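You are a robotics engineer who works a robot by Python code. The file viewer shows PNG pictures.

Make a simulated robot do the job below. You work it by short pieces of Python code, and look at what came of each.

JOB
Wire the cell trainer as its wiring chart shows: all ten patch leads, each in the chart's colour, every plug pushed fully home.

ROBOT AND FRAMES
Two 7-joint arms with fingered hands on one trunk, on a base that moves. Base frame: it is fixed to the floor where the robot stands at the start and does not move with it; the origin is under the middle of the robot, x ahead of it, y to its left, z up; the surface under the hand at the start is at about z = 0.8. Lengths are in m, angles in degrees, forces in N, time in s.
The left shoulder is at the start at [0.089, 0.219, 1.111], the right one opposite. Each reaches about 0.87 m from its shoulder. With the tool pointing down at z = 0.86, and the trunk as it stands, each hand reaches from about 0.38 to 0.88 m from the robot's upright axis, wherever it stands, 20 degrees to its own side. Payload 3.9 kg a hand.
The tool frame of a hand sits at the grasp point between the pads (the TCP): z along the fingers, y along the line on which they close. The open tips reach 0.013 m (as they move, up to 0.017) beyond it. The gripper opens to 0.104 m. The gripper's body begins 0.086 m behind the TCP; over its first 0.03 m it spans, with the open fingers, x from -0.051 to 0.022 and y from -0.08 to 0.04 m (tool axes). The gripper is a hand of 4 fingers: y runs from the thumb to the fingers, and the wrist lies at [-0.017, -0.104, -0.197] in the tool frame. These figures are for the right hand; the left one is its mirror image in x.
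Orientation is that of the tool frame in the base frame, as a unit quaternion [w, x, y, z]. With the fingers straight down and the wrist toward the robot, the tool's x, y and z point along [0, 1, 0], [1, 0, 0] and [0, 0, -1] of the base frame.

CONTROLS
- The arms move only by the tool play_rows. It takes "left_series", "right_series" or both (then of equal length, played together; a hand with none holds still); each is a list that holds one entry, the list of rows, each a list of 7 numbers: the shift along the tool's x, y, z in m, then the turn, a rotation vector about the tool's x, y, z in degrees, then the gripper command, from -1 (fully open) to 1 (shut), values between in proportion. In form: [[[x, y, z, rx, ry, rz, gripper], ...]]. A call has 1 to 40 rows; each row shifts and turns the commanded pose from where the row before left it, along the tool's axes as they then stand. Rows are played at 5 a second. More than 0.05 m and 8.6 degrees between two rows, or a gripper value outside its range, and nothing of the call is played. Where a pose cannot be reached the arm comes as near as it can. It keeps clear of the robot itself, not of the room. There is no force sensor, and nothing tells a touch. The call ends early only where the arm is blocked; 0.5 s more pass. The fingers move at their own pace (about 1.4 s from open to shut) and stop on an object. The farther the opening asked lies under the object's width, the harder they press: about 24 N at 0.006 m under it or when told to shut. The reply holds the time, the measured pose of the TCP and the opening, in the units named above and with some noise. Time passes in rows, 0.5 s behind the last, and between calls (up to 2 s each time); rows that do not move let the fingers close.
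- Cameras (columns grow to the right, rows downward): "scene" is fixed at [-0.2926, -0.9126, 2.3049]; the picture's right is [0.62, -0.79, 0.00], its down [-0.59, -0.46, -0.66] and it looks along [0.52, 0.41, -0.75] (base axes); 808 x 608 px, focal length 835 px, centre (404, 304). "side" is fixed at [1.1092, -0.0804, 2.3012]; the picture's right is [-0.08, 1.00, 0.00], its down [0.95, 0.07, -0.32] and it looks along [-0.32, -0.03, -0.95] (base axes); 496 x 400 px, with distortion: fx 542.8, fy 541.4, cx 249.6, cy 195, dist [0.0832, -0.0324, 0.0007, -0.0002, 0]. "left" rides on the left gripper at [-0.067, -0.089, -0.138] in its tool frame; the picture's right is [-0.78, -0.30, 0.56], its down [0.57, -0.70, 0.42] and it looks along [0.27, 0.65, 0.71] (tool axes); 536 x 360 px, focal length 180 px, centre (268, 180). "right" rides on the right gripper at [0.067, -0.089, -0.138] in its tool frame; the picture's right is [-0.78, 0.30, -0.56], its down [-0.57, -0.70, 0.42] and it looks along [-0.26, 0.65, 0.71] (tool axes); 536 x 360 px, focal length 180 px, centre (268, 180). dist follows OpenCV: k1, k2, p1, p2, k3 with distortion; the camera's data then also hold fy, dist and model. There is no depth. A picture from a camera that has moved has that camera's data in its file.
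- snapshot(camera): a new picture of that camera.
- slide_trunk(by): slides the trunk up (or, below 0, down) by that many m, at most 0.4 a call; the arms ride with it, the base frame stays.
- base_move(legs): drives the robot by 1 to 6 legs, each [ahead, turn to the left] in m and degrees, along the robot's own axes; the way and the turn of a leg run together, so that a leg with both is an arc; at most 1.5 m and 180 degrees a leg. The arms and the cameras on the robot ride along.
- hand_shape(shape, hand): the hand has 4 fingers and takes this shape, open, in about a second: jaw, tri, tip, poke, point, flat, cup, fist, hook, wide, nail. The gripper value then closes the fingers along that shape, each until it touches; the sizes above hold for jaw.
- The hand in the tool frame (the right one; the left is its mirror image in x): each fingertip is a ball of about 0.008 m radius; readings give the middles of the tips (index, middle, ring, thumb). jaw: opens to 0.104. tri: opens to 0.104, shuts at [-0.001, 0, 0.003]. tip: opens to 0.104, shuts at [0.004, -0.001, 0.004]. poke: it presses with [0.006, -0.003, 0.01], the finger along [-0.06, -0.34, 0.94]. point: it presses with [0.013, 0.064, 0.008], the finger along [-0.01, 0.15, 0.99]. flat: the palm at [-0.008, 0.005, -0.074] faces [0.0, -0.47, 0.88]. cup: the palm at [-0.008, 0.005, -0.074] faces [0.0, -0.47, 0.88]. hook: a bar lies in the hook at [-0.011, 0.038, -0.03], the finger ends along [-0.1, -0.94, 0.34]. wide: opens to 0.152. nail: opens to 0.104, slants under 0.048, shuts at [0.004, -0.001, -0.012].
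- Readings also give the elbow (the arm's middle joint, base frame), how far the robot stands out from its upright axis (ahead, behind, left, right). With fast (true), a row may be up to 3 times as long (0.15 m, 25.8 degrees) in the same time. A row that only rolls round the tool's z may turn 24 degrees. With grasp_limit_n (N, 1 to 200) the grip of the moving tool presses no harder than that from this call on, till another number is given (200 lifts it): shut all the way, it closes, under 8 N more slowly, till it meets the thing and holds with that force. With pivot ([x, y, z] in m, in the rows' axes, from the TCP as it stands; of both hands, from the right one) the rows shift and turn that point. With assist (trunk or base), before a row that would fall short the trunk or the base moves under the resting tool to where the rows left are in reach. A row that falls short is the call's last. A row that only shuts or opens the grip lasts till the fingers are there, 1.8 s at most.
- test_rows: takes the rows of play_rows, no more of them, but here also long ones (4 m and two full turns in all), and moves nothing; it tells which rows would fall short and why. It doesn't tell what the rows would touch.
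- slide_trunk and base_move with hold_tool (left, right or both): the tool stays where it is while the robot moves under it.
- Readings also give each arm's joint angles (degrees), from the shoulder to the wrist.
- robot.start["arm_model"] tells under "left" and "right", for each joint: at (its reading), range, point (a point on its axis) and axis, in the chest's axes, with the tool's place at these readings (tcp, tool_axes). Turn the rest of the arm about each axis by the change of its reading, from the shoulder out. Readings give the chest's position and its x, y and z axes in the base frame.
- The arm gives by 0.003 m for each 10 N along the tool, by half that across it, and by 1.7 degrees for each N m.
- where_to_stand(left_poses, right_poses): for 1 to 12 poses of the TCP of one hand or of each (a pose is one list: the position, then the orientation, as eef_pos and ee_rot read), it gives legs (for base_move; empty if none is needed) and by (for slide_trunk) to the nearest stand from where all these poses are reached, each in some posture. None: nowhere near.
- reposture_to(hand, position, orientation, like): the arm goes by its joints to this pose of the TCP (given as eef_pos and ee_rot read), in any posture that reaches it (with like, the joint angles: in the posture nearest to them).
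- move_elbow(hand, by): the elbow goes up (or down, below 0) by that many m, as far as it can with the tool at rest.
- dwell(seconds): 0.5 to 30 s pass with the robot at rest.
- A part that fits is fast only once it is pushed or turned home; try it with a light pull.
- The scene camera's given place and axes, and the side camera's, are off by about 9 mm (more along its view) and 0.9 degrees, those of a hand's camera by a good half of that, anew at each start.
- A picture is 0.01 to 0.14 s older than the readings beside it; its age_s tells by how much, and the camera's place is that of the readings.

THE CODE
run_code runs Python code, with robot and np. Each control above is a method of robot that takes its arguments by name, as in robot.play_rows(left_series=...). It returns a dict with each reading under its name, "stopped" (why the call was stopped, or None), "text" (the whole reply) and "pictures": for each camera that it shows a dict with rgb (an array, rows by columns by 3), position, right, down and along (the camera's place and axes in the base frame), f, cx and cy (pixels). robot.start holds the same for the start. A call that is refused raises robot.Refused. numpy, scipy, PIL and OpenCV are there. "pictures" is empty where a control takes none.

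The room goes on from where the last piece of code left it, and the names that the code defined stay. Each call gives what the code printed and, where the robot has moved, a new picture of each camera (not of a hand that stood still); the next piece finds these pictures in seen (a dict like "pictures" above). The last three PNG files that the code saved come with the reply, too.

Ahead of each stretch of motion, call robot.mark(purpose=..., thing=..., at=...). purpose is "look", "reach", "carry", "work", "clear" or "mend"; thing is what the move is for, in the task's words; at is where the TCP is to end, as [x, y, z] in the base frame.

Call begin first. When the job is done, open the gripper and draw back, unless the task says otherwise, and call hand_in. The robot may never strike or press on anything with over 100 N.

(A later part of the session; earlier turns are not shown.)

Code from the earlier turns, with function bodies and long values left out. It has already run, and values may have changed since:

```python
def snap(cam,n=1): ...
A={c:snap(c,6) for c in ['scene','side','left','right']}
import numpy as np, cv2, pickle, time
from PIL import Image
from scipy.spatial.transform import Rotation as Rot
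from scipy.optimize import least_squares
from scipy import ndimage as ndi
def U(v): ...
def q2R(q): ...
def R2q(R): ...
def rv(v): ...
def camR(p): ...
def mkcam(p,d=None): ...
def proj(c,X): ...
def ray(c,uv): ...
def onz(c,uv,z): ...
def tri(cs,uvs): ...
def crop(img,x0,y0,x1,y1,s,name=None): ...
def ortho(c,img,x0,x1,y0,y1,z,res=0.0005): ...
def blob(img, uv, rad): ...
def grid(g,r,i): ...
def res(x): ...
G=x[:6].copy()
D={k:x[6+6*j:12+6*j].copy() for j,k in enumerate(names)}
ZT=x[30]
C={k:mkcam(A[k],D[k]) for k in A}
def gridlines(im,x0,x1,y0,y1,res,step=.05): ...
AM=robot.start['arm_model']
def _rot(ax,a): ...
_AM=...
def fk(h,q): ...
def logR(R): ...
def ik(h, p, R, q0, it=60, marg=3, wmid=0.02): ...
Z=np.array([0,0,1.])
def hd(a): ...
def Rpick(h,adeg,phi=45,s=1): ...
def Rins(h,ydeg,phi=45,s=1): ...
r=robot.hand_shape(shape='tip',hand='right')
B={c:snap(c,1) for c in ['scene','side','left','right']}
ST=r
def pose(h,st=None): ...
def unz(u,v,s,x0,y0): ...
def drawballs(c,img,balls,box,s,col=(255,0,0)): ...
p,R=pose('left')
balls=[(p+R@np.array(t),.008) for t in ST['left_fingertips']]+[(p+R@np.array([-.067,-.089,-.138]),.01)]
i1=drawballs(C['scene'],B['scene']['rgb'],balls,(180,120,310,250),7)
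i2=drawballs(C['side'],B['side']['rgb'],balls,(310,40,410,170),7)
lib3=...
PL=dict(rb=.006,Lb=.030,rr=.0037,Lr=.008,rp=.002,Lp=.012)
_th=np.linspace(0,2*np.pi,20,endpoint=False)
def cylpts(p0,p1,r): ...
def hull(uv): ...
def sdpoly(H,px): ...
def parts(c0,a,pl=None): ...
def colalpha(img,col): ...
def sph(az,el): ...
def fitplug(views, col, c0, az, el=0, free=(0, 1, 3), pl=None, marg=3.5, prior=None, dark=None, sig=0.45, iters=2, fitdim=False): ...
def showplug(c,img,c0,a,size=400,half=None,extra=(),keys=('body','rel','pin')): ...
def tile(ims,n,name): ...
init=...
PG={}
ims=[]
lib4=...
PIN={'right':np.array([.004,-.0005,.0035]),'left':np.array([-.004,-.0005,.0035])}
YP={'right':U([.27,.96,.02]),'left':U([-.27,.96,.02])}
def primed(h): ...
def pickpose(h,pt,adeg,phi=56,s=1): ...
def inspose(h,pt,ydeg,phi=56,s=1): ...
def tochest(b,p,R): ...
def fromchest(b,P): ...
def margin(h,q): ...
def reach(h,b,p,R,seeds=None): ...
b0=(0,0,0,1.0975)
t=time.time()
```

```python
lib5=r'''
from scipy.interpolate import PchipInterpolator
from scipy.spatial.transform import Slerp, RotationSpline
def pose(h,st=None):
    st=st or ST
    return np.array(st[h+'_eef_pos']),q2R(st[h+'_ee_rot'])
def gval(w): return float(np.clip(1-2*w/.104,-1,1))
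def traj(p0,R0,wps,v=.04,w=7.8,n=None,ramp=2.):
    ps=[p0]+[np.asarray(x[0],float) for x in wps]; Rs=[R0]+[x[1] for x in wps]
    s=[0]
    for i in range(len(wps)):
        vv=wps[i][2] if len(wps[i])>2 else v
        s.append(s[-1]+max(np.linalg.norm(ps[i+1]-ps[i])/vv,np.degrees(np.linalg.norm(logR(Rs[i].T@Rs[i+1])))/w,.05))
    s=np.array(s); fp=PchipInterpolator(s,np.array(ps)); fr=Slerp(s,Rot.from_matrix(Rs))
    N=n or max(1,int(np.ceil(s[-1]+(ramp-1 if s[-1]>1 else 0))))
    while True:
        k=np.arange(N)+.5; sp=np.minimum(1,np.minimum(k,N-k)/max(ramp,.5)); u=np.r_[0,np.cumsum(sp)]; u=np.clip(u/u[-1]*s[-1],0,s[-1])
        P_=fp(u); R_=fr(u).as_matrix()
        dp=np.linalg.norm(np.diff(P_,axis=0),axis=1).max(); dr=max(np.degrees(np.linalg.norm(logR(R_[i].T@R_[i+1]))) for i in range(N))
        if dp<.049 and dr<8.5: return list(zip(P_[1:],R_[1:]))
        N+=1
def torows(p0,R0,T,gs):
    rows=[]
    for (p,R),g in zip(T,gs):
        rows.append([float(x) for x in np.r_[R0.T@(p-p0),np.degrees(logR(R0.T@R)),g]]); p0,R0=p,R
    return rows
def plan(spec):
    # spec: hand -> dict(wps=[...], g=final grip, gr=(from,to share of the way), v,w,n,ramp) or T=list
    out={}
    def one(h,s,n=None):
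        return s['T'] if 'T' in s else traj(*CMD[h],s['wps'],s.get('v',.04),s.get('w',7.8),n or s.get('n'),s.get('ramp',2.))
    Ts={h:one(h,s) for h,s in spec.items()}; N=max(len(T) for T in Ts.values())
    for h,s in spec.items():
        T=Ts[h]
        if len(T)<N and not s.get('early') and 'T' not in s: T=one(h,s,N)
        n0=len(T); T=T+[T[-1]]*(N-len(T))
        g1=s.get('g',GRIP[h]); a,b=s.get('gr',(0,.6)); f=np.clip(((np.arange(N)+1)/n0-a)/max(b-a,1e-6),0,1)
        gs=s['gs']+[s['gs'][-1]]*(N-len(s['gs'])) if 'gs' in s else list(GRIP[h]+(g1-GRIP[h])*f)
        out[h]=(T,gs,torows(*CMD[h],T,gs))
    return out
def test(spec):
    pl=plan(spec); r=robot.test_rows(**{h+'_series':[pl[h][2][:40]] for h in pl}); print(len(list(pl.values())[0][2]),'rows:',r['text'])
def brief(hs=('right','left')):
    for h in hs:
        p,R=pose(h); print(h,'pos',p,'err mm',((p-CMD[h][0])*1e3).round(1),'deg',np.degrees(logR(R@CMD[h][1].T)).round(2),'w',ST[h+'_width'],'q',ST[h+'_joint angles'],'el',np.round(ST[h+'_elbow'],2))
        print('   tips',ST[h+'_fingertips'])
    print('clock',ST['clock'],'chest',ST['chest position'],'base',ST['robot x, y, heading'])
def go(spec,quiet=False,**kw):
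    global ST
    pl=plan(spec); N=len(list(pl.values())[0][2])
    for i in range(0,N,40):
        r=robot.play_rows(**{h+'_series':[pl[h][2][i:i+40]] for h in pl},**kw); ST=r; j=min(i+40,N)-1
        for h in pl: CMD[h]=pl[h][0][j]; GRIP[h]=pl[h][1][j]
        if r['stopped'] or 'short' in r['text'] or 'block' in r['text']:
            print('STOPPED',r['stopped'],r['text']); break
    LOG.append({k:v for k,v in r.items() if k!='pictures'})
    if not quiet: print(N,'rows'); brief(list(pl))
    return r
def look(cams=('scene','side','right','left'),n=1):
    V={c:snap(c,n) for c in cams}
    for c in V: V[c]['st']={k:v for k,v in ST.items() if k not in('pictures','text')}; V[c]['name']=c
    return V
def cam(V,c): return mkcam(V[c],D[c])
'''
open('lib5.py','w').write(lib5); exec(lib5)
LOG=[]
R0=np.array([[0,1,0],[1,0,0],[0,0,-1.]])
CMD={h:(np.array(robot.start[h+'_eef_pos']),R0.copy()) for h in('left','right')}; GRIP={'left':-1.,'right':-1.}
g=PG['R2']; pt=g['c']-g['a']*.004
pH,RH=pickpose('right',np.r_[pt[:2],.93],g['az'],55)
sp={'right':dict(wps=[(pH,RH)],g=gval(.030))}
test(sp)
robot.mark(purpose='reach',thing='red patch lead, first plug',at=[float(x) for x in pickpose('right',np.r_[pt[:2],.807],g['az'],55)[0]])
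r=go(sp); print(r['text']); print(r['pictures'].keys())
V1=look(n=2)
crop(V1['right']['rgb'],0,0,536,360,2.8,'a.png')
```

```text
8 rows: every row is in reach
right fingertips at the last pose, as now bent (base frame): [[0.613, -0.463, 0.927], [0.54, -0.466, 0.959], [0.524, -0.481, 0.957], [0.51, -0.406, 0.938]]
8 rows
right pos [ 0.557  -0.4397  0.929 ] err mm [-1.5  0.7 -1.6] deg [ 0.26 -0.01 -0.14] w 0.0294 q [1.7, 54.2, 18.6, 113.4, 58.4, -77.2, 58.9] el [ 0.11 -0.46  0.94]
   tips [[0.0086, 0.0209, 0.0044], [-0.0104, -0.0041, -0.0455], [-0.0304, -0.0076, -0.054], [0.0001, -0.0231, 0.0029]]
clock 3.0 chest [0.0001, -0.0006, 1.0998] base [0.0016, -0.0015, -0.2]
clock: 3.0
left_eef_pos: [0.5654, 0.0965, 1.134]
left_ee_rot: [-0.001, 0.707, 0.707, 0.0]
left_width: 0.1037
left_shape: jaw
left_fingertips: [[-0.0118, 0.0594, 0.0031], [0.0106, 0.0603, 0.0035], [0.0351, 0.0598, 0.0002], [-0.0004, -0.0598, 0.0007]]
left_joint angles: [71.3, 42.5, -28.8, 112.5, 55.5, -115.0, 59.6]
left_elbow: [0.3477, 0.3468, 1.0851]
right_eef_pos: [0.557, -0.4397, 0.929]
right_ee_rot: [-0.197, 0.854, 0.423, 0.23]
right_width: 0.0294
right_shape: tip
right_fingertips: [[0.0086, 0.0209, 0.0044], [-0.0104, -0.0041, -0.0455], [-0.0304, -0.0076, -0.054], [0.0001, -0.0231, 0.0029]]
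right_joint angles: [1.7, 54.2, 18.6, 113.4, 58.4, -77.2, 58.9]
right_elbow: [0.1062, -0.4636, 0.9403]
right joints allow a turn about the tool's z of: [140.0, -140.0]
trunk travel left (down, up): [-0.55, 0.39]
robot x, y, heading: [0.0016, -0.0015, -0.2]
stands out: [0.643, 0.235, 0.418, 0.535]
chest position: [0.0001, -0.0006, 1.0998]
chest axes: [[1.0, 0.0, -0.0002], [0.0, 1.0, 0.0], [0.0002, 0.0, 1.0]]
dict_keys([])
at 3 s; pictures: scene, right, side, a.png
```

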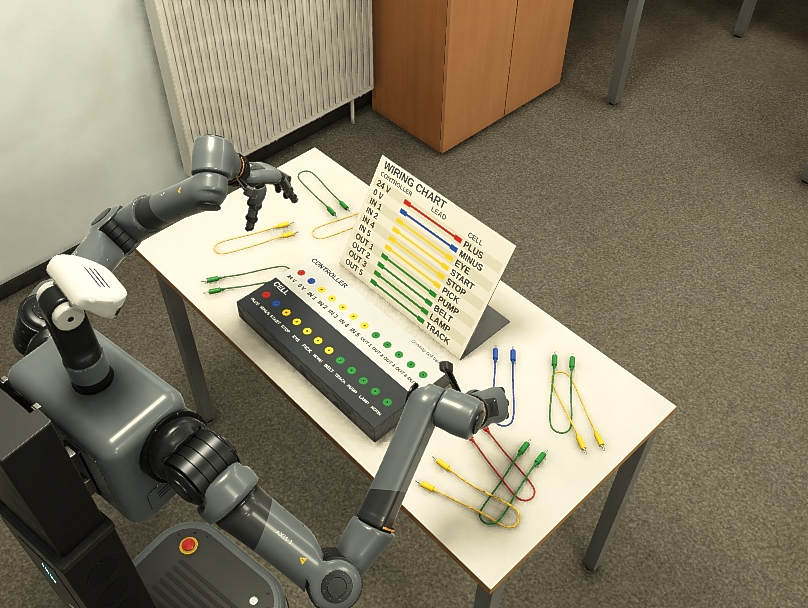

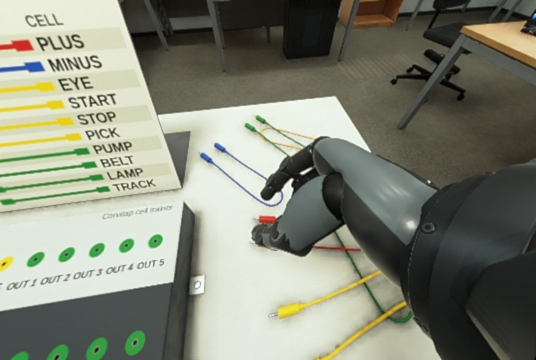

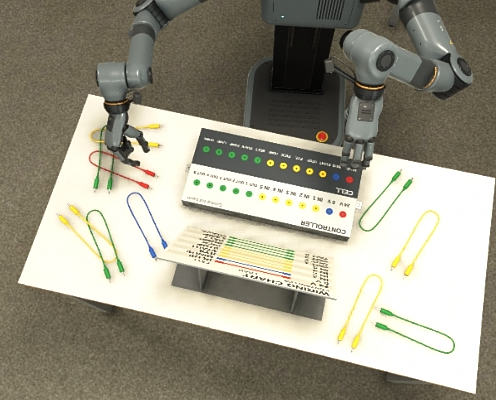

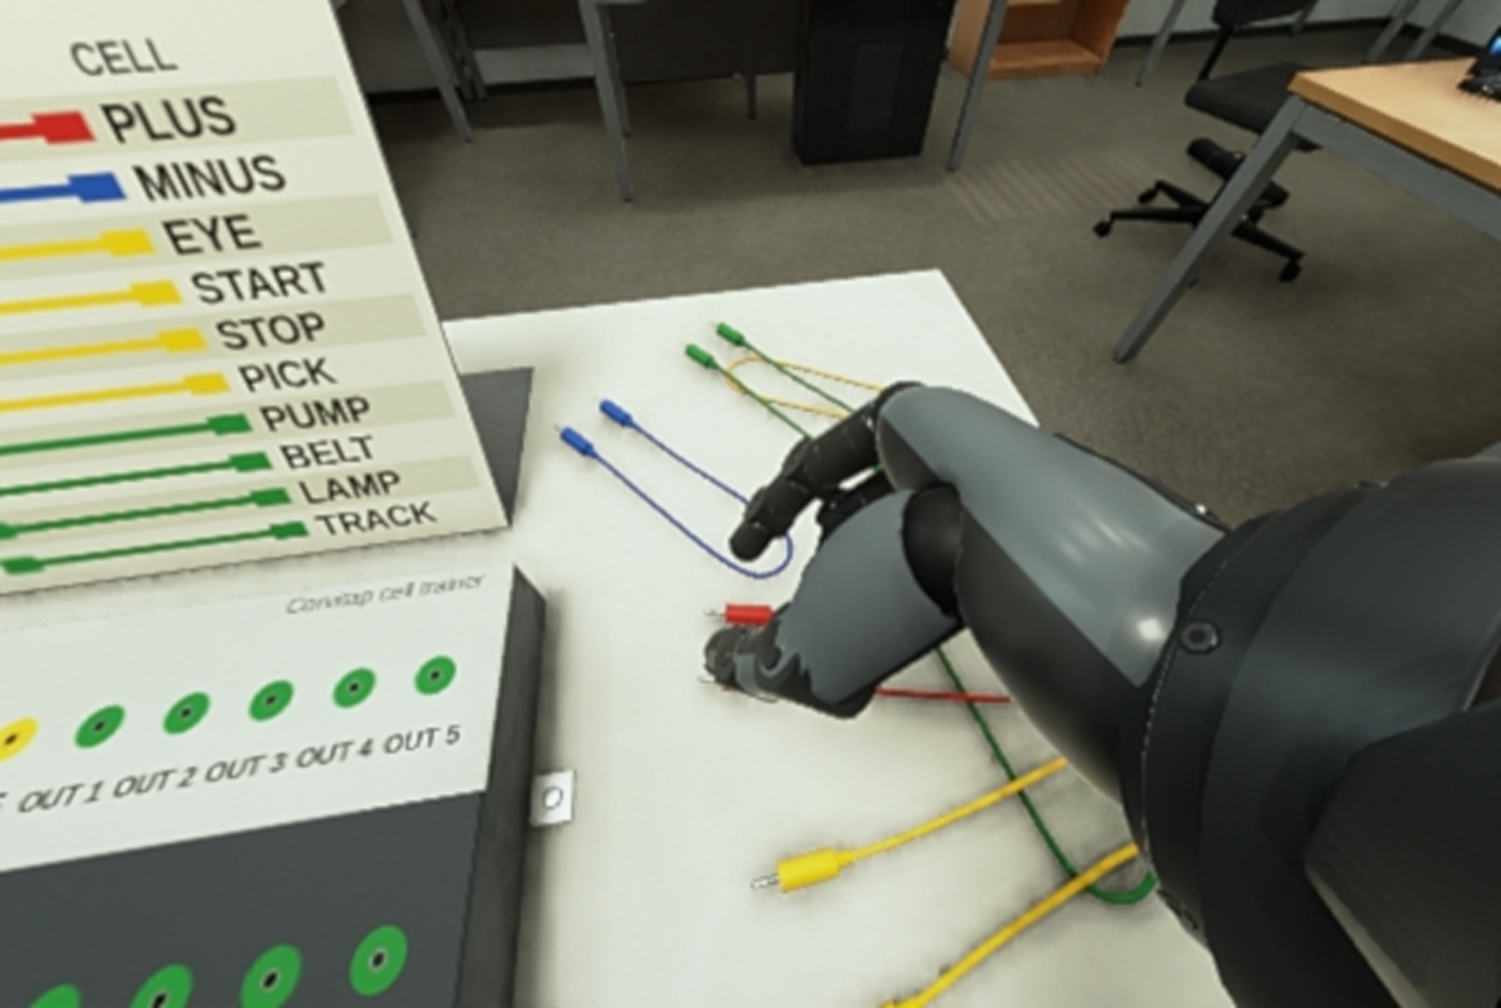

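```python
lib6=r'''
def polycent(P):
    x,y=P[...,0],P[...,1]; x1,y1=np.roll(x,-1,-1),np.roll(y,-1,-1); cr=x*y1-x1*y; A_=cr.sum(-1)/2
    return np.stack([((x+x1)*cr).sum(-1),((y+y1)*cr).sum(-1)],-1)/(6*A_[...,None]),np.abs(A_)
RING=np.c_[np.cos(_th),np.sin(_th),0*_th]
RS=.010
SCOL='rbyyyyyggggg'
def socks(c,img,g,skip=(),tol=.2,srch=5,amin=20):
    # centroids of whole, uncovered socket discs
    out={}; H,W=img.shape[:2]
    for r in (0,1):
        for i in range(12):
            if (r,i) in skip: continue
            X=grid(g,r,i)
            if ((X-c['t'])@c['R'])[2]<.03: continue
            P=proj(c,X+RING*RS); uv,ar=polycent(P)
            if ar<amin or (P.min(0)<2).any() or (P.max(0)>[W-3,H-3]).any(): continue
            lo=np.maximum(np.floor(P.min(0)-srch).astype(int),0); hi=np.ceil(P.max(0)+srch).astype(int)+1
            a=colalpha(img[lo[1]:hi[1],lo[0]:hi[0]],SCOL[i]); bg=np.percentile(a,20)
            if a.max()-bg<25: continue
            fg=np.median(a[a>(bg+a.max())/2]); a=np.clip((a-bg)/(fg-bg),0,1)
            lab,n=ndi.label(ndi.binary_fill_holes(a>.5))
            cm=np.array(ndi.center_of_mass(lab>0,lab,range(1,n+1)))[:,::-1]+lo; k=np.argmin(np.linalg.norm(cm-uv,axis=1))+1
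            m=lab==k
            if m[0].any() or m[-1].any() or m[:,0].any() or m[:,-1].any(): continue
            a=np.clip((a-.15)/.7,0,1)*ndi.binary_dilation(m,iterations=1); a[ndi.binary_erosion(m)]=1
            cy,cx=ndi.center_of_mass(a); o=np.array([cx,cy])+lo
            # shape check
            yy,xx=np.nonzero(a>0); px=np.c_[xx,yy]+lo; sd=sdpoly(P+(o-uv),px.astype(float))
            if abs(a.sum()/ar-1)<tol and (a[yy,xx]*(sd>1.2)).sum()<.02*ar: out[(r,i)]=(o,a.sum()/ar)
    return out
def toolfromcam(p,h):
    R=camR(p)@MNT[h][1].T; return np.array(p['position'])-R@MNT[h][0],R
def sockpred(c,g,keys):
    X=np.array([grid(g,*k) for k in keys]); return polycent(proj(c,X[:,None,:]+RING[None]*RS))[0]
def bundle(sp=.0005,sr=.08,verbose=True):
    global G,D
    names=['scene','side','left','right']; hp=[o for o in OBS if o['name'] in('left','right')]
    def unpack(x): return x[:6],{k:x[6+6*j:12+6*j] for j,k in enumerate(names)},x[30:].reshape(-1,6)
    def res(x):
        g,d,e=unpack(x); out=[]; j=0
        for o in OBS:
            dd=d[o['name']]
            if o['name'] in('left','right'):
                dd=dd+e[j]; out+=[e[j][:3]/sp,e[j][3:]/np.radians(sr)]; j+=1
            c=mkcam(o['p'],dd)
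            if o['obs']:
                ks=list(o['obs']); out.append(((sockpred(c,g,ks)-np.array([o['obs'][k][0] for k in ks]))/.12).ravel())
            for X,uv,sg in o.get('pts',[]): out.append((proj(c,X)-uv)/sg)
        for j,k in enumerate(names):
            s=1 if j<2 else .6; out+=[d[k][:3]/(np.array([.005,.005,.008])*s),d[k][3:]/(np.radians(.55)*s)]
        return np.concatenate(out)
    x0=np.r_[G,np.concatenate([D[k] for k in names]),np.zeros(6*len(hp))]
    s=least_squares(res,x0,loss='soft_l1',x_scale=.001); g,d,e=unpack(s.x); G=g.copy(); D={k:v.copy() for k,v in d.items()}
    sd=np.sqrt(np.diag(np.linalg.inv(s.jac.T@s.jac)))
    if verbose:
        print('G',G,'sd mm',(sd[:3]*1e3).round(2),'rms',np.sqrt(np.mean(s.fun**2)).round(2))
        for j,k in enumerate(names): print(k,(D[k][:3]*1e3).round(2),np.degrees(D[k][3:]).round(3),'sd',(sd[6+6*j:9+6*j]*1e3).round(2))
        for o,ee in list(zip(hp,e))[-8:]: print('  ',o['name'],len(o['obs']),(ee[:3]*1e3).round(2),np.degrees(ee[3:]).round(3))
def addobs(V,cs,skip=(),**kw):
    for c in cs:
        ob=socks(mkcam(V[c],D[c]),V[c]['rgbf'],G,skip,**kw)
        print(c,len(ob),'area',np.round(np.median([v[1] for v in ob.values()]),2) if ob else None, 'off',np.median(sockpred(mkcam(V[c],D[c]),G,list(ob))-np.array([v[0] for v in ob.values()]),0).round(2) if ob else None)
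        if len(ob)>=3: OBS.append(dict(name=c,p={k:v for k,v in V[c].items() if not k.startswith('rgb')},obs=ob))
'''
open('lib6.py','w').write(lib6); exec(lib6)
MNT={}
for h in('left','right'):
    p,R=pose(h,robot.start); MNT[h]=(R.T@(A[h]['position']-p),R.T@camR(A[h])); print(MNT[h][0],MNT[h][1].T)
pp,RR=toolfromcam(V1['right'],'right'); print(pp,(pp-CMD['right'][0])*1e3,np.degrees(logR(RR@CMD['right'][1].T)), (seen['right']['position']-V1['right']['position'])*1e3)
OBS=[]
addobs(A,['side','left','right'],tol=.4,srch=4); addobs(V1,['scene','right'],tol=.4,srch=7)
bundle()
```

```text
[-0.0675 -0.0876 -0.1371] [[-0.7763 -0.2966  0.5562]
 [ 0.5723 -0.7014  0.4249]
 [ 0.2641  0.6482  0.7142]]
[ 0.0688 -0.0885 -0.1379] [[-0.7762  0.2968 -0.5563]
 [-0.5726 -0.7012  0.4248]
 [-0.264   0.6483  0.7142]]
[ 0.5565 -0.4396  0.9299] [-1.975   0.787  -0.6671] [ 0.12   -0.0202 -0.3252] [0. 0. 0.]
side 24 area 1.15 off [-0.    0.01]
left 20 area 1.01 off [0.14 0.07]
right 22 area 1.04 off [-0.1   0.02]
scene 24 area 1.07 off [-0.02  0.02]
right 6 area 0.92 off [-0.29  1.4 ]
G [ 0.5782 -0.0717  0.8518 -0.1505  0.0381  0.1053] sd mm [3.56 1.4  3.74] rms 0.4
scene [ 0.02  2.63 -0.61] [ 0.579  0.431 -0.257] sd [3.74 2.94 4.85]
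side [-0.19 -1.42  0.85] [-0.028 -0.59   0.131] sd [3.91 4.54 4.06]
left [ 2.5  -2.14  5.81] [ 0.46  -0.158  0.002] sd [1.89 1.96 4.45]
right [ 1.05  0.58 -8.41] [-0.375 -0.269 -0.361] sd [1.26 1.28 4.45]
   left 20 [ 0.05 -0.05  0.04] [ 0.016 -0.008  0.   ]
   right 22 [ 0.09 -0.07 -0.18] [-0.023  0.017  0.032]
   right 6 [-0.06  0.08  0.13] [ 0.007 -0.031 -0.052]
at 3 s; pictures: none, as the robot has not moved
```

```python
MNT={'right':(np.array([.067,-.089,-.138]),MNT['right'][1]),'left':(np.array([-.067,-.089,-.138]),MNT['left'][1])}
def tipballs(V,h,src='cam'):
    st=V[h]['st'] if 'st' in V[h] else robot.start
    p,R=toolfromcam(V[h],h) if src=='cam' else pose(h,st)
    return [(p+R@np.array(t),.008) for t in np.array(st[h+'_fingertips'])[[0,3]]]
ims=[drawballs(cam(V,'right'),V['right']['rgb'],tipballs(V,'right'),(220,140,340,300),6) for V in (A,V1)]
ims.append(drawballs(cam(A,'left'),A['left']['rgb'],tipballs(A,'left'),(200,150,320,310),6))
Image.fromarray((np.clip((np.hstack(ims)/255.)**.6,0,1)*255).astype(np.uint8)).save('a.png')
i1=drawballs(cam(V1,'scene'),V1['scene']['rgb'],tipballs(V1,'right'),(420,350,530,460),7)
i2=drawballs(cam(V1,'side'),V1['side']['rgb'],tipballs(V1,'right'),(70,90,180,200),7)
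Image.fromarray(np.hstack([i1,i2])).save('b.png')
crop(V1['right']['rgb'],310,220,430,350,8,'c.png')
for k in ['R2','R1','Y1a','B1','B2']:
    g=PG[k]; vs=[(cam(A,'side'),A['side']['rgbf'])]*(k!='B1')+[(cam(A,'scene'),A['scene']['rgbf']),(cam(A,'right'),A['right']['rgbf'])]
    if k[0]!='R': vs.append((cam(V1,'right'),V1['right']['rgbf']))
    g=fitplug(vs,g['col'],g['c'],g['az'],free=(0,1,2,3)); PG[k]=g; print(k,g['c'],g['az'],g['rms'])
g=PG['Y1a']; print(fitplug([(cam(V1,'right'),V1['right']['rgbf'])],'y',g['c'],g['az'],fitdim=True))
```

```text
R2 [ 0.5633 -0.4338  0.8027] 69.04895730865674 0.111549530447232
R1 [ 0.6018 -0.4464  0.8025] 69.48474605285882 0.11963332832290868
Y1a [ 0.4708 -0.4361  0.8035] 86.10601715877377 0.09217341830757868
B1 [ 0.7778 -0.3608  0.8049] 32.04515098607023 0.10911069071858287
B2 [ 0.7998 -0.3944  0.8046] 32.583012107462366 0.09967679412993302
{'c': array([ 0.4708, -0.436 ,  0.8035]), 'az': np.float64(86.0357176106177), 'el': np.float64(0.0), 'a': array([0.0691, 0.9976, 0.    ]), 'rms': np.float64(0.068217885444298), 'col': 'y', 'rb': np.float64(0.0058632529505618656), 'Lb': np.float64(0.02752489933894468)}
at 3 s; pictures: b.png, c.png
```

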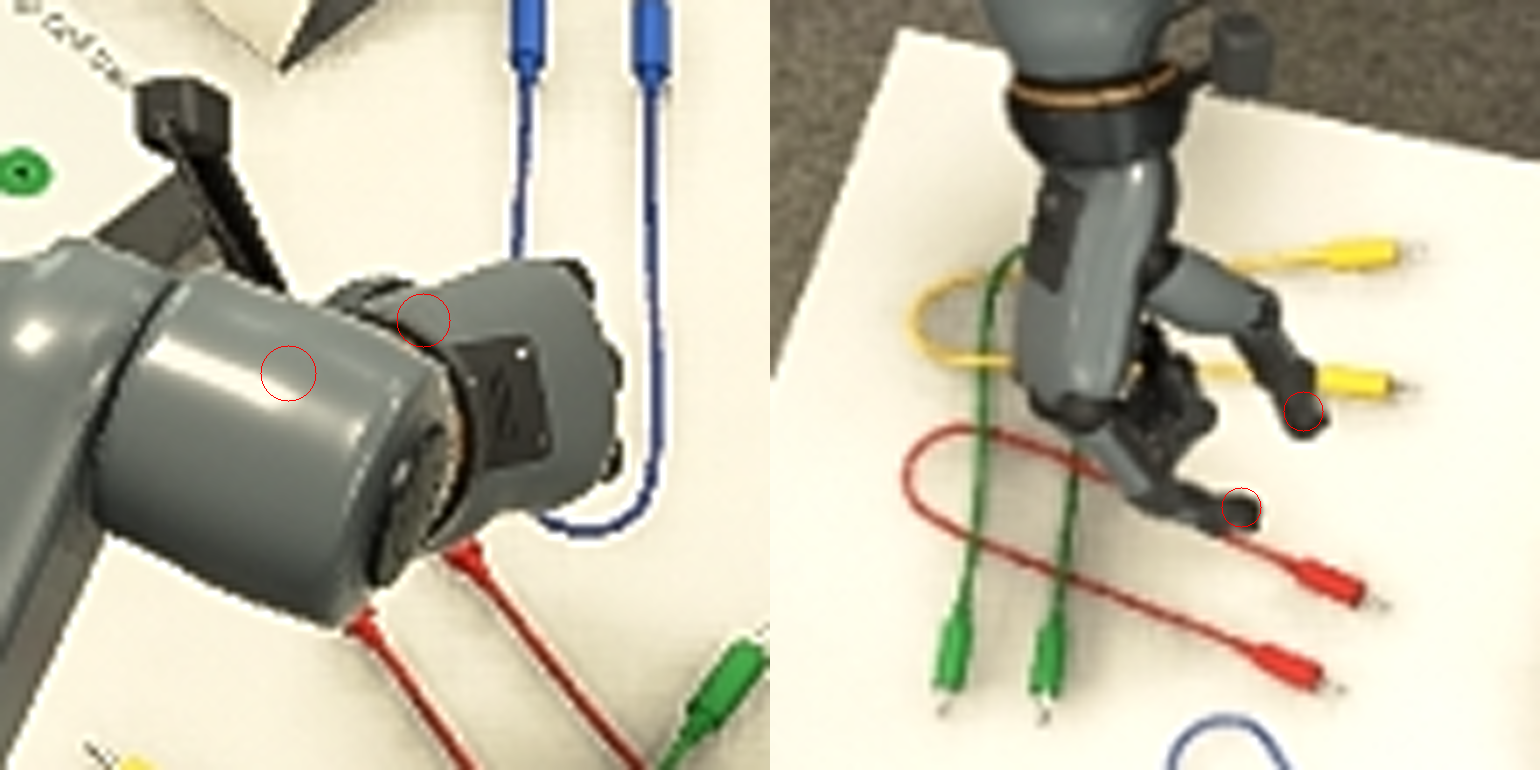

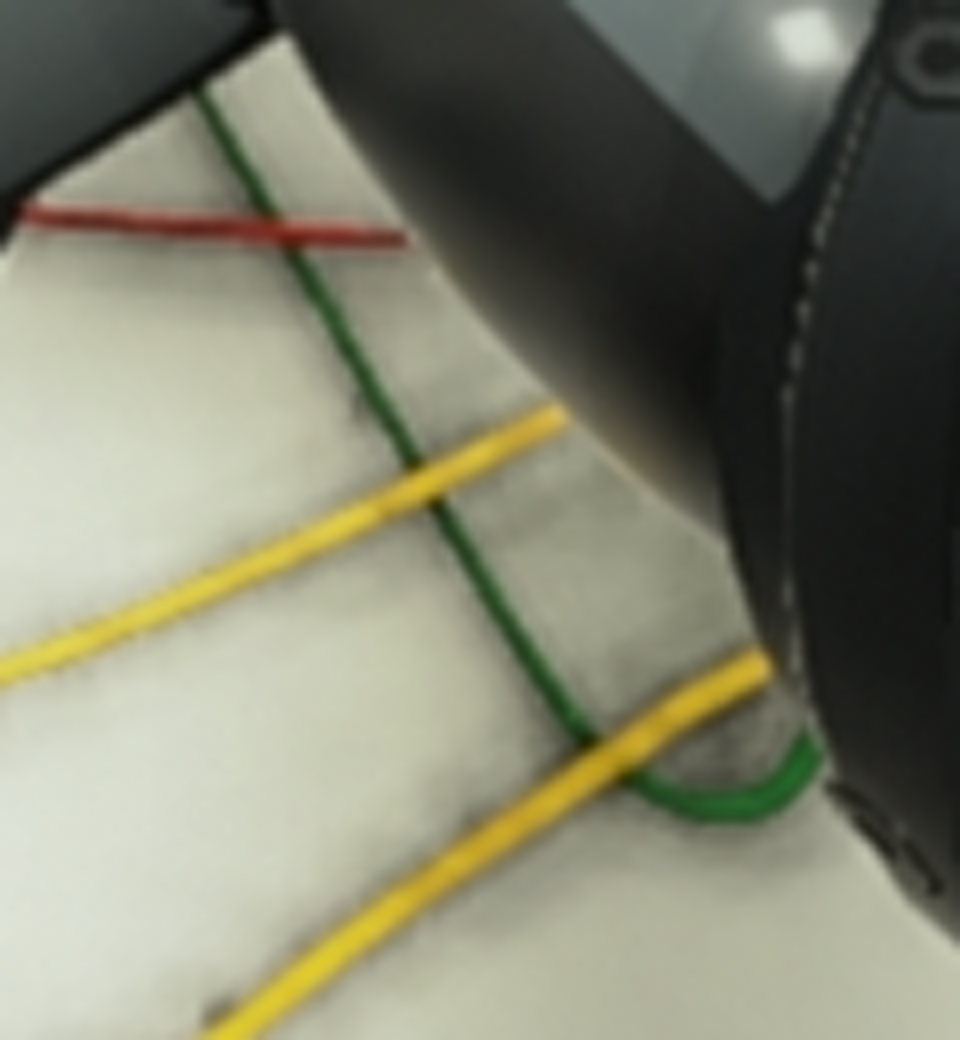

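View /workdir/runs/start0/a.png

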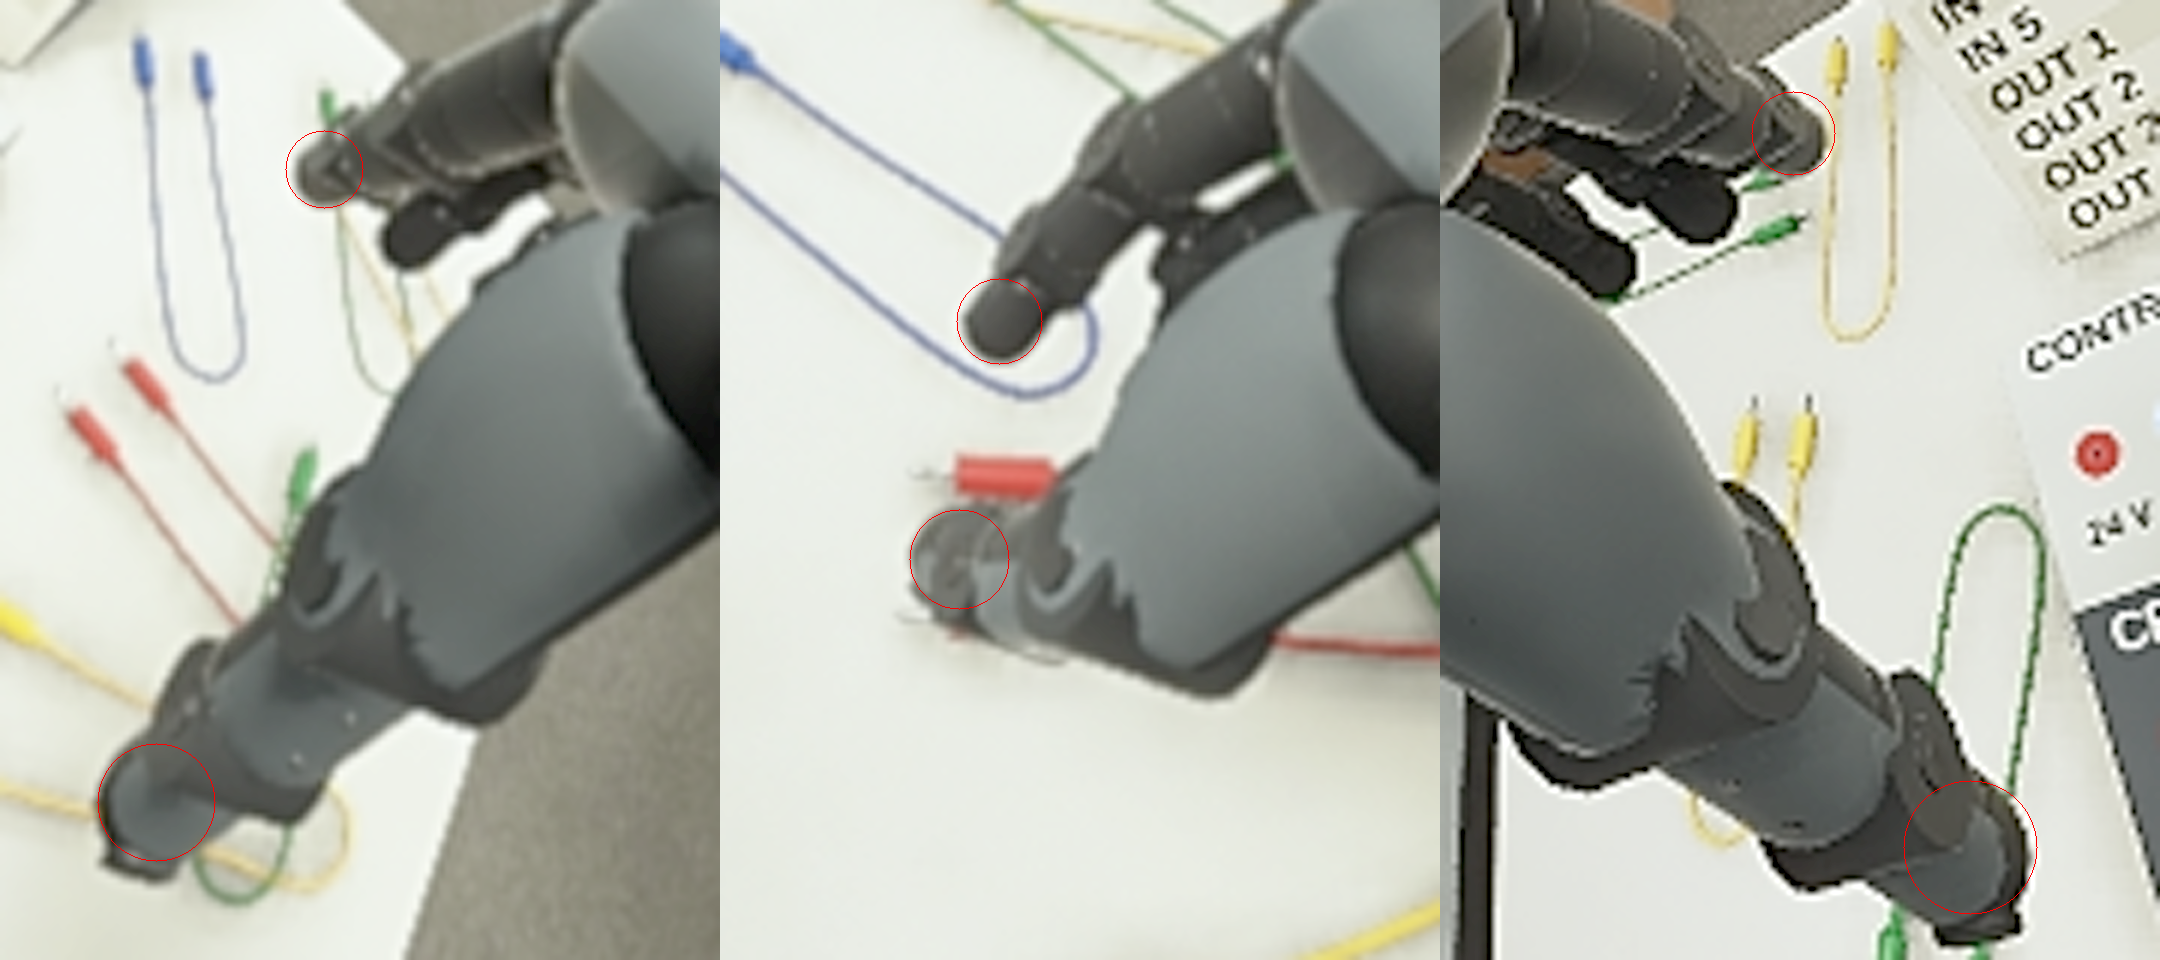

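```python
def addpts(p,name,lst):
    for o in OBS:
        if o['name']==name and np.allclose(o['p']['position'],p['position']):
            o.setdefault('pts',[]).extend(lst); return
    print('no obs')
def tipsW(V,h,i):
    st=V[h]['st'] if 'st' in V[h] else robot.start
    p,R=toolfromcam(V[h],h); return p+R@np.array(st[h+'_fingertips'][i])
addpts(A['right'],'right',[(tipsW(A,'right',0),unz(326,172,6,220,140),.6),(tipsW(A,'right',1),unz(414,238,6,220,140),.6),(tipsW(A,'right',3),unz(155,805,6,220,140),.9)])
addpts(V1['right'],'right',[(tipsW(V1,'right',0),unz(281,322,6,220,140),.5)])
addpts(A['left'],'left',[(tipsW(A,'left',0),unz(350,137,6,200,150),.6),(tipsW(A,'left',1),unz(260,205,6,200,150),.6),(tipsW(A,'left',3),unz(535,860,6,200,150),.9)])
addpts(A['side'],'side',[(tipsW(V1,'right',0),unz(471,510,7,70,90),.4),(tipsW(V1,'right',3),unz(534,413,7,70,90),.4)])
bundle()
for k in PG:
    g=PG[k]; vs=[(cam(A,'side'),A['side']['rgbf'])]*(k!='B1')+[(cam(A,'scene'),A['scene']['rgbf'])]*(k[:2]!='Y4')
    if k[0] in'RB' or k[:2]=='Y1': vs.append((cam(A,'right'),A['right']['rgbf']))
    if k[0]=='B' or k=='Y1a': vs.append((cam(V1,'right'),V1['right']['rgbf']))
    g=fitplug(vs,g['col'],g['c'],g['az'],free=(0,1,2,3) if len(vs)>1 else (0,1,3),marg=3); PG[k]=g; print(k,g['c'],round(g['az'],1))
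zc=np.median([g['c'][2] for g in PG.values()]); print(zc)
def linepos(c,img,col,x0,y,z,w=.008):
    xs=np.arange(x0-w,x0+w,.00025); out=[]
    ys=y+np.linspace(-.003,.003,7)
    X,Y=np.meshgrid(xs,ys); uv=proj(c,np.stack([X,Y,np.full_like(X,z)],-1)).astype(np.float32)
    a=cv2.remap(colalpha(img,col),uv[...,0],uv[...,1],cv2.INTER_CUBIC).mean(0); a=np.clip(a-np.median(np.r_[a[:5],a[-5:]]),0,None); a=np.clip(a-.25*a.max(),0,None)
    return (a*xs).sum()/a.sum()
cs,ci=cam(A,'scene'),cam(A,'side')
for nm,col,x0,sl in [('Yfar','y',.469,-.04),('Ynear','y',.415,-.16),('Rnear','r',.552,.36),('Rfar','r',.596,.33)]:
    o=[]
    for y in np.arange(-.465,-.61,-.01):
        xg=x0+sl*(y+.465); z=zc-.004
        xg=linepos(cs,A['scene']['rgbf'],col,xg,y,z); x1=linepos(cs,A['scene']['rgbf'],col,xg,y,z); x2=linepos(ci,A['side']['rgbf'],col,xg,y,z)
        P_=np.array([xg,y,z]); k1=((P_-cs['t'])[0]-sl*(P_-cs['t'])[1])/(cs['t'][2]-z); k2=((P_-ci['t'])[0]-sl*(P_-ci['t'])[1])/(ci['t'][2]-z)
        o.append(2+1e3*(x1-x2)/(k1-k2))
    print(nm,np.round(o,1))
```

```text
G [ 0.5786 -0.0721  0.8524 -0.152   0.0381  0.1051] sd mm [0.63 0.43 0.91] rms 0.42
scene [-0.99  2.42  2.61] [ 0.577  0.473 -0.186] sd [3.08 2.8  2.57]
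side [-0.43 -2.22  3.02] [-0.058 -0.596  0.219] sd [3.82 4.24 2.  ]
left [ 2.57 -2.98  6.54] [ 0.481 -0.088  0.066] sd [0.81 0.79 0.9 ]
right [ 0.73  0.14 -8.21] [-0.437 -0.232 -0.304] sd [0.55 0.59 0.86]
   left 20 [ 0.05 -0.06  0.04] [ 0.016 -0.005  0.004]
   right 22 [ 0.09 -0.2  -0.08] [-0.013  0.022  0.03 ]
   right 6 [-0.07  0.2   0.03] [-0.002 -0.035 -0.048]
R1 [ 0.6016 -0.4462  0.8031] 69.4
R2 [ 0.5631 -0.4336  0.8033] 69.0
B1 [ 0.7774 -0.361   0.8053] 31.9
B2 [ 0.7992 -0.3946  0.8052] 32.4
Y1a [ 0.471  -0.4358  0.8038] 86.0
Y1b [ 0.4106 -0.4408  0.8042] 99.2
G1a [ 0.6066 -0.5456  0.8047] 1.6
G1b [ 0.6065 -0.5856  0.8045] -0.6
G2a [ 0.8449 -0.4768  0.805 ] 28.1
G2b [ 0.8654 -0.5107  0.804 ] 27.9
Y2a [ 0.6921 -0.6326  0.8049] -128.7
Y2b [ 0.7233 -0.6581  0.8041] -128.7
G3a [0.5418 0.3174 0.8046] 144.3
G3b [0.5184 0.2854 0.8046] 143.4
Y3a [0.7943 0.3157 0.8038] -29.7
Y3b [0.7747 0.2812 0.804 ] -28.9
G4a [0.9122 0.2545 0.8042] -107.1
G4b [0.9504 0.2426 0.8037] -107.2
Y4a [0.9972 0.174  0.802 ] -23.5
Y4b [0.9803 0.138  0.802 ] -23.9
0.8041207797497573
Yfar [4.8 4.3 3.8 3.  3.  2.9 3.7 4.8 6.1 7.5 8.2 8.6 9.1 9.2 9.1]
Ynear [5.7 5.5 4.8 4.  3.3 3.3 4.1 4.8 5.3 5.6 5.5 4.8 4.3 4.5 3. ]
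Rnear [4.5 3.2 3.1 2.7 2.7 2.8 3.9 4.1 4.8 4.6 4.  2.9 3.2 1.6 0.4]
Rfar [3.9 3.7 3.4 2.2 0.8 1.3 0.8 0.9 1.1 1.5 0.9 0.6 2.4 1.  1. ]
at 3 s; pictures: none, as the robot has not moved
```

```python
PIN={'right':np.array([.0039,-.0009,.0037]),'left':np.array([-.0039,-.0009,.0037])}
YP={'right':U([.274,.961,.046]),'left':U([-.274,.961,.046])}
ZT=.798
def off(V,h):
    p,R=toolfromcam(V[h],h); return p-CMD[h][0], R@CMD[h][1].T
OFF={h:off(V1,h) for h in CMD}; print(OFF['right'][0],OFF['left'][0])
def comp(h,pR): return pR[0]-OFF[h][0], OFF[h][1].T@pR[1]
g=PG['R2']; pt=g['c']-g['a']*.003
r=go({'right':dict(wps=[comp('right',pickpose('right',np.r_[pt[:2],ZT+.030],g['az'],55))],v=.03)})
V2=look(n=2); OFF['right']=off(V2,'right'); print(OFF['right'][0]*1e3,np.degrees(logR(OFF['right'][1])))
addobs(V2,['right'],tol=.3,srch=4); bundle()
tile([showplug(cam(V2,c),V2[c]['rgb'],g['c'],g['a'],700,half=hh,extra=tipballs(V2,'right')) for c,hh in(('right',60),('side',30))],2,'a.png')
```

```text
[-0.0006  0.0017  0.0002] [ 0.0016 -0.0005 -0.0011]
5 rows
right pos [ 0.5597 -0.4437  0.8276] err mm [-0.6 -0.7 -0.9] deg [-0.12 -0.02  0.17] w 0.0299 q [-4.0, 47.9, 12.1, 109.0, 51.0, -64.2, 54.2] el [ 0.08 -0.44  0.9 ]
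   tips [[0.0091, 0.0219, 0.004], [-0.0104, -0.0036, -0.0466], [-0.0304, -0.0076, -0.054], [0.0001, -0.0231, 0.0029]]
clock 4.5 chest [-0.0003, 0.0004, 1.097] base [0.0016, -0.0015, -0.2]
[-0.7056  0.1578 -1.272 ] [-0.2301 -0.0029  0.0162]
right 2 area 0.89 off [-0.87 -0.91]
G [ 0.5786 -0.0721  0.8524 -0.152   0.0381  0.1051] sd mm [0.63 0.43 0.91] rms 0.42
scene [-0.99  2.42  2.61] [ 0.577  0.473 -0.186] sd [3.08 2.8  2.57]
side [-0.43 -2.22  3.02] [-0.058 -0.596  0.219] sd [3.82 4.24 2.  ]
left [ 2.57 -2.98  6.54] [ 0.481 -0.088  0.066] sd [0.81 0.79 0.9 ]
right [ 0.73  0.14 -8.21] [-0.437 -0.232 -0.304] sd [0.55 0.59 0.86]
   left 20 [ 0.05 -0.06  0.04] [ 0.016 -0.005  0.004]
   right 22 [ 0.09 -0.2  -0.08] [-0.013  0.022  0.03 ]
   right 6 [-0.07  0.2   0.03] [-0.002 -0.035 -0.048]
at 4 s; pictures: scene, right, side, a.png
```

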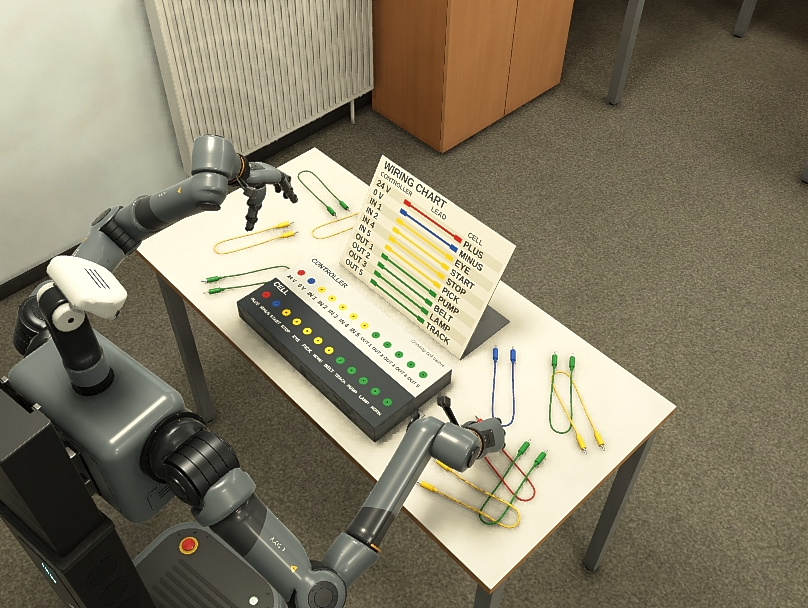

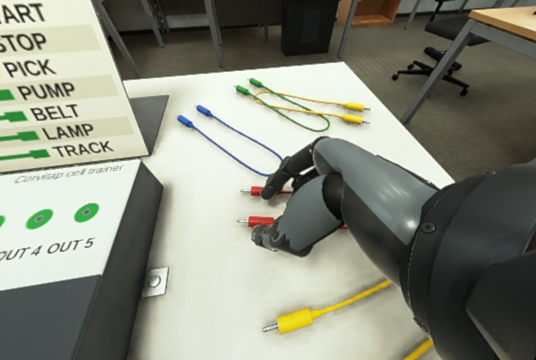

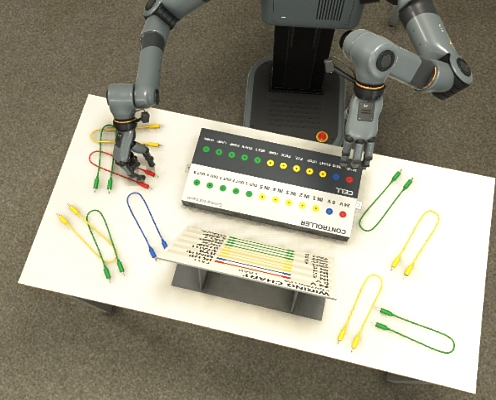

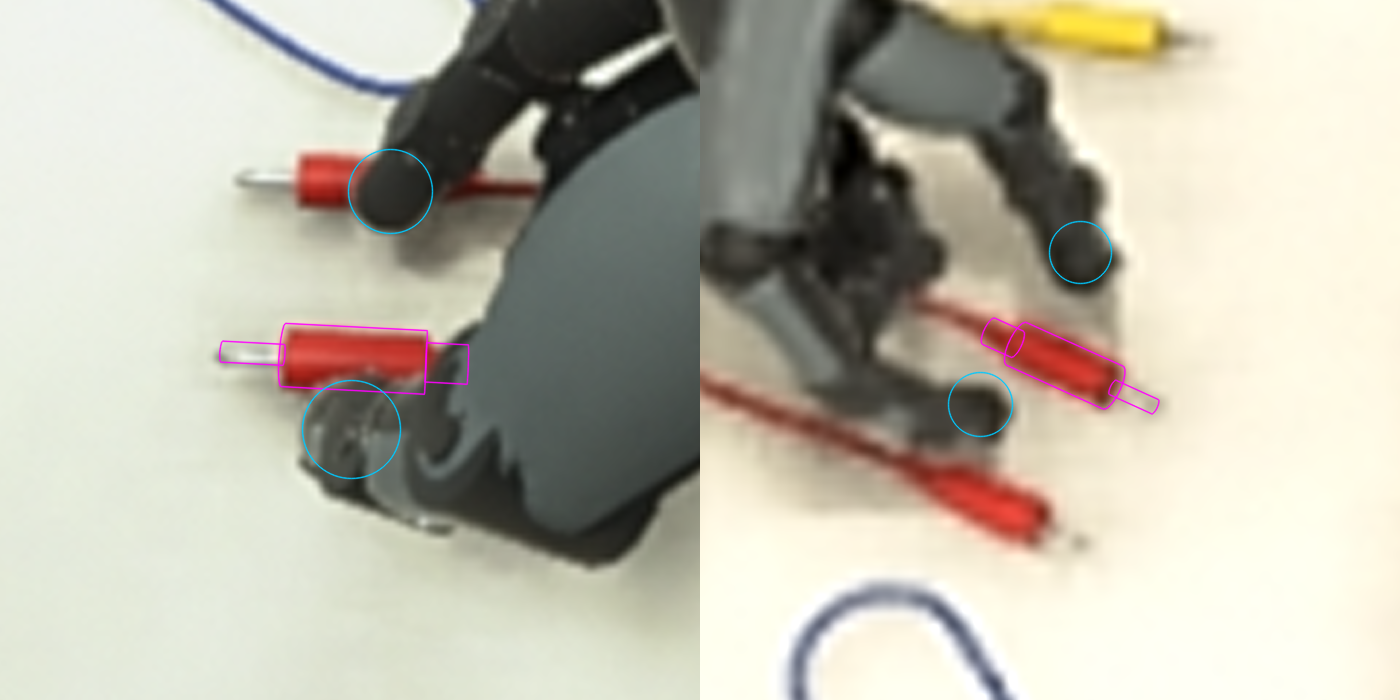

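```python
g2=fitplug([(cam(V2,'right'),V2['right']['rgbf']),(cam(V2,'side'),V2['side']['rgbf']),(cam(A,'scene'),A['scene']['rgbf'])],'r',g['c'],g['az'],free=(0,1,2,3),dark=110); print(g2)
gy=PG['Y1a']; gy=fitplug([(cam(V2,'right'),V2['right']['rgbf'])],'y',gy['c'],gy['az'],fitdim=True); print(gy)
tile([showplug(cam(V2,'right'),V2['right']['rgb'],gy['c'],None,700),showplug(cam(V2,'right'),V2['right']['rgb'],gy['c'],gy['a'],700)],2,'b.png')
pt=g2['c']-g2['a']*.003
r=go({'right':dict(wps=[comp('right',pickpose('right',np.r_[pt[:2],ZT+.0082],g2['az'],55))],v=.01,g=gval(.022),gr=(0,1))})
V3=look(('right','side')); p,R=toolfromcam(V3['right'],'right'); print('pinch',p+R@PIN['right'],[b[0] for b in tipballs(V3,'right')])
tile([showplug(cam(V3,c),V3[c]['rgb'],g2['c'],g2['a'],700,half=hh,extra=tipballs(V3,'right')) for c,hh in(('right',50),('side',25))],2,'a.png')
```

```text
{'c': array([ 0.5626, -0.4337,  0.8035]), 'az': np.float64(69.00051157980367), 'el': np.float64(0.0), 'a': array([0.3584, 0.9336, 0.    ]), 'rms': np.float64(0.09917060173843936), 'col': 'r', 'rb': np.float64(0.006), 'Lb': np.float64(0.0275)}
{'c': array([ 0.4704, -0.4355,  0.8038]), 'az': np.float64(86.29743455066995), 'el': np.float64(0.0), 'a': array([0.0646, 0.9979, 0.    ]), 'rms': np.float64(0.08200020122924599), 'col': 'y', 'rb': np.float64(0.005762859559980069), 'Lb': np.float64(0.026940770816968766)}
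4 rows
right pos [ 0.5596 -0.4412  0.8105] err mm [-0.4  0.3  2.3] deg [ 0.23 -0.22 -0.13] w 0.0192 q [-4.3, 46.4, 10.9, 107.7, 50.0, -62.2, 53.9] el [ 0.08 -0.44  0.9 ]
   tips [[0.0083, 0.0116, 0.0019], [-0.01, -0.0038, -0.0489], [-0.03, -0.0069, -0.0568], [0.0003, -0.0109, 0.0013]]
clock 5.8 chest [-0.0008, 0.0008, 1.097] base [0.0016, -0.0015, -0.2]
pinch [ 0.5617 -0.4366  0.8112] [array([ 0.5737, -0.442 ,  0.8136]), array([ 0.5511, -0.4343,  0.8123])]
at 6 s; pictures: scene, right, side, b.png, a.png
```

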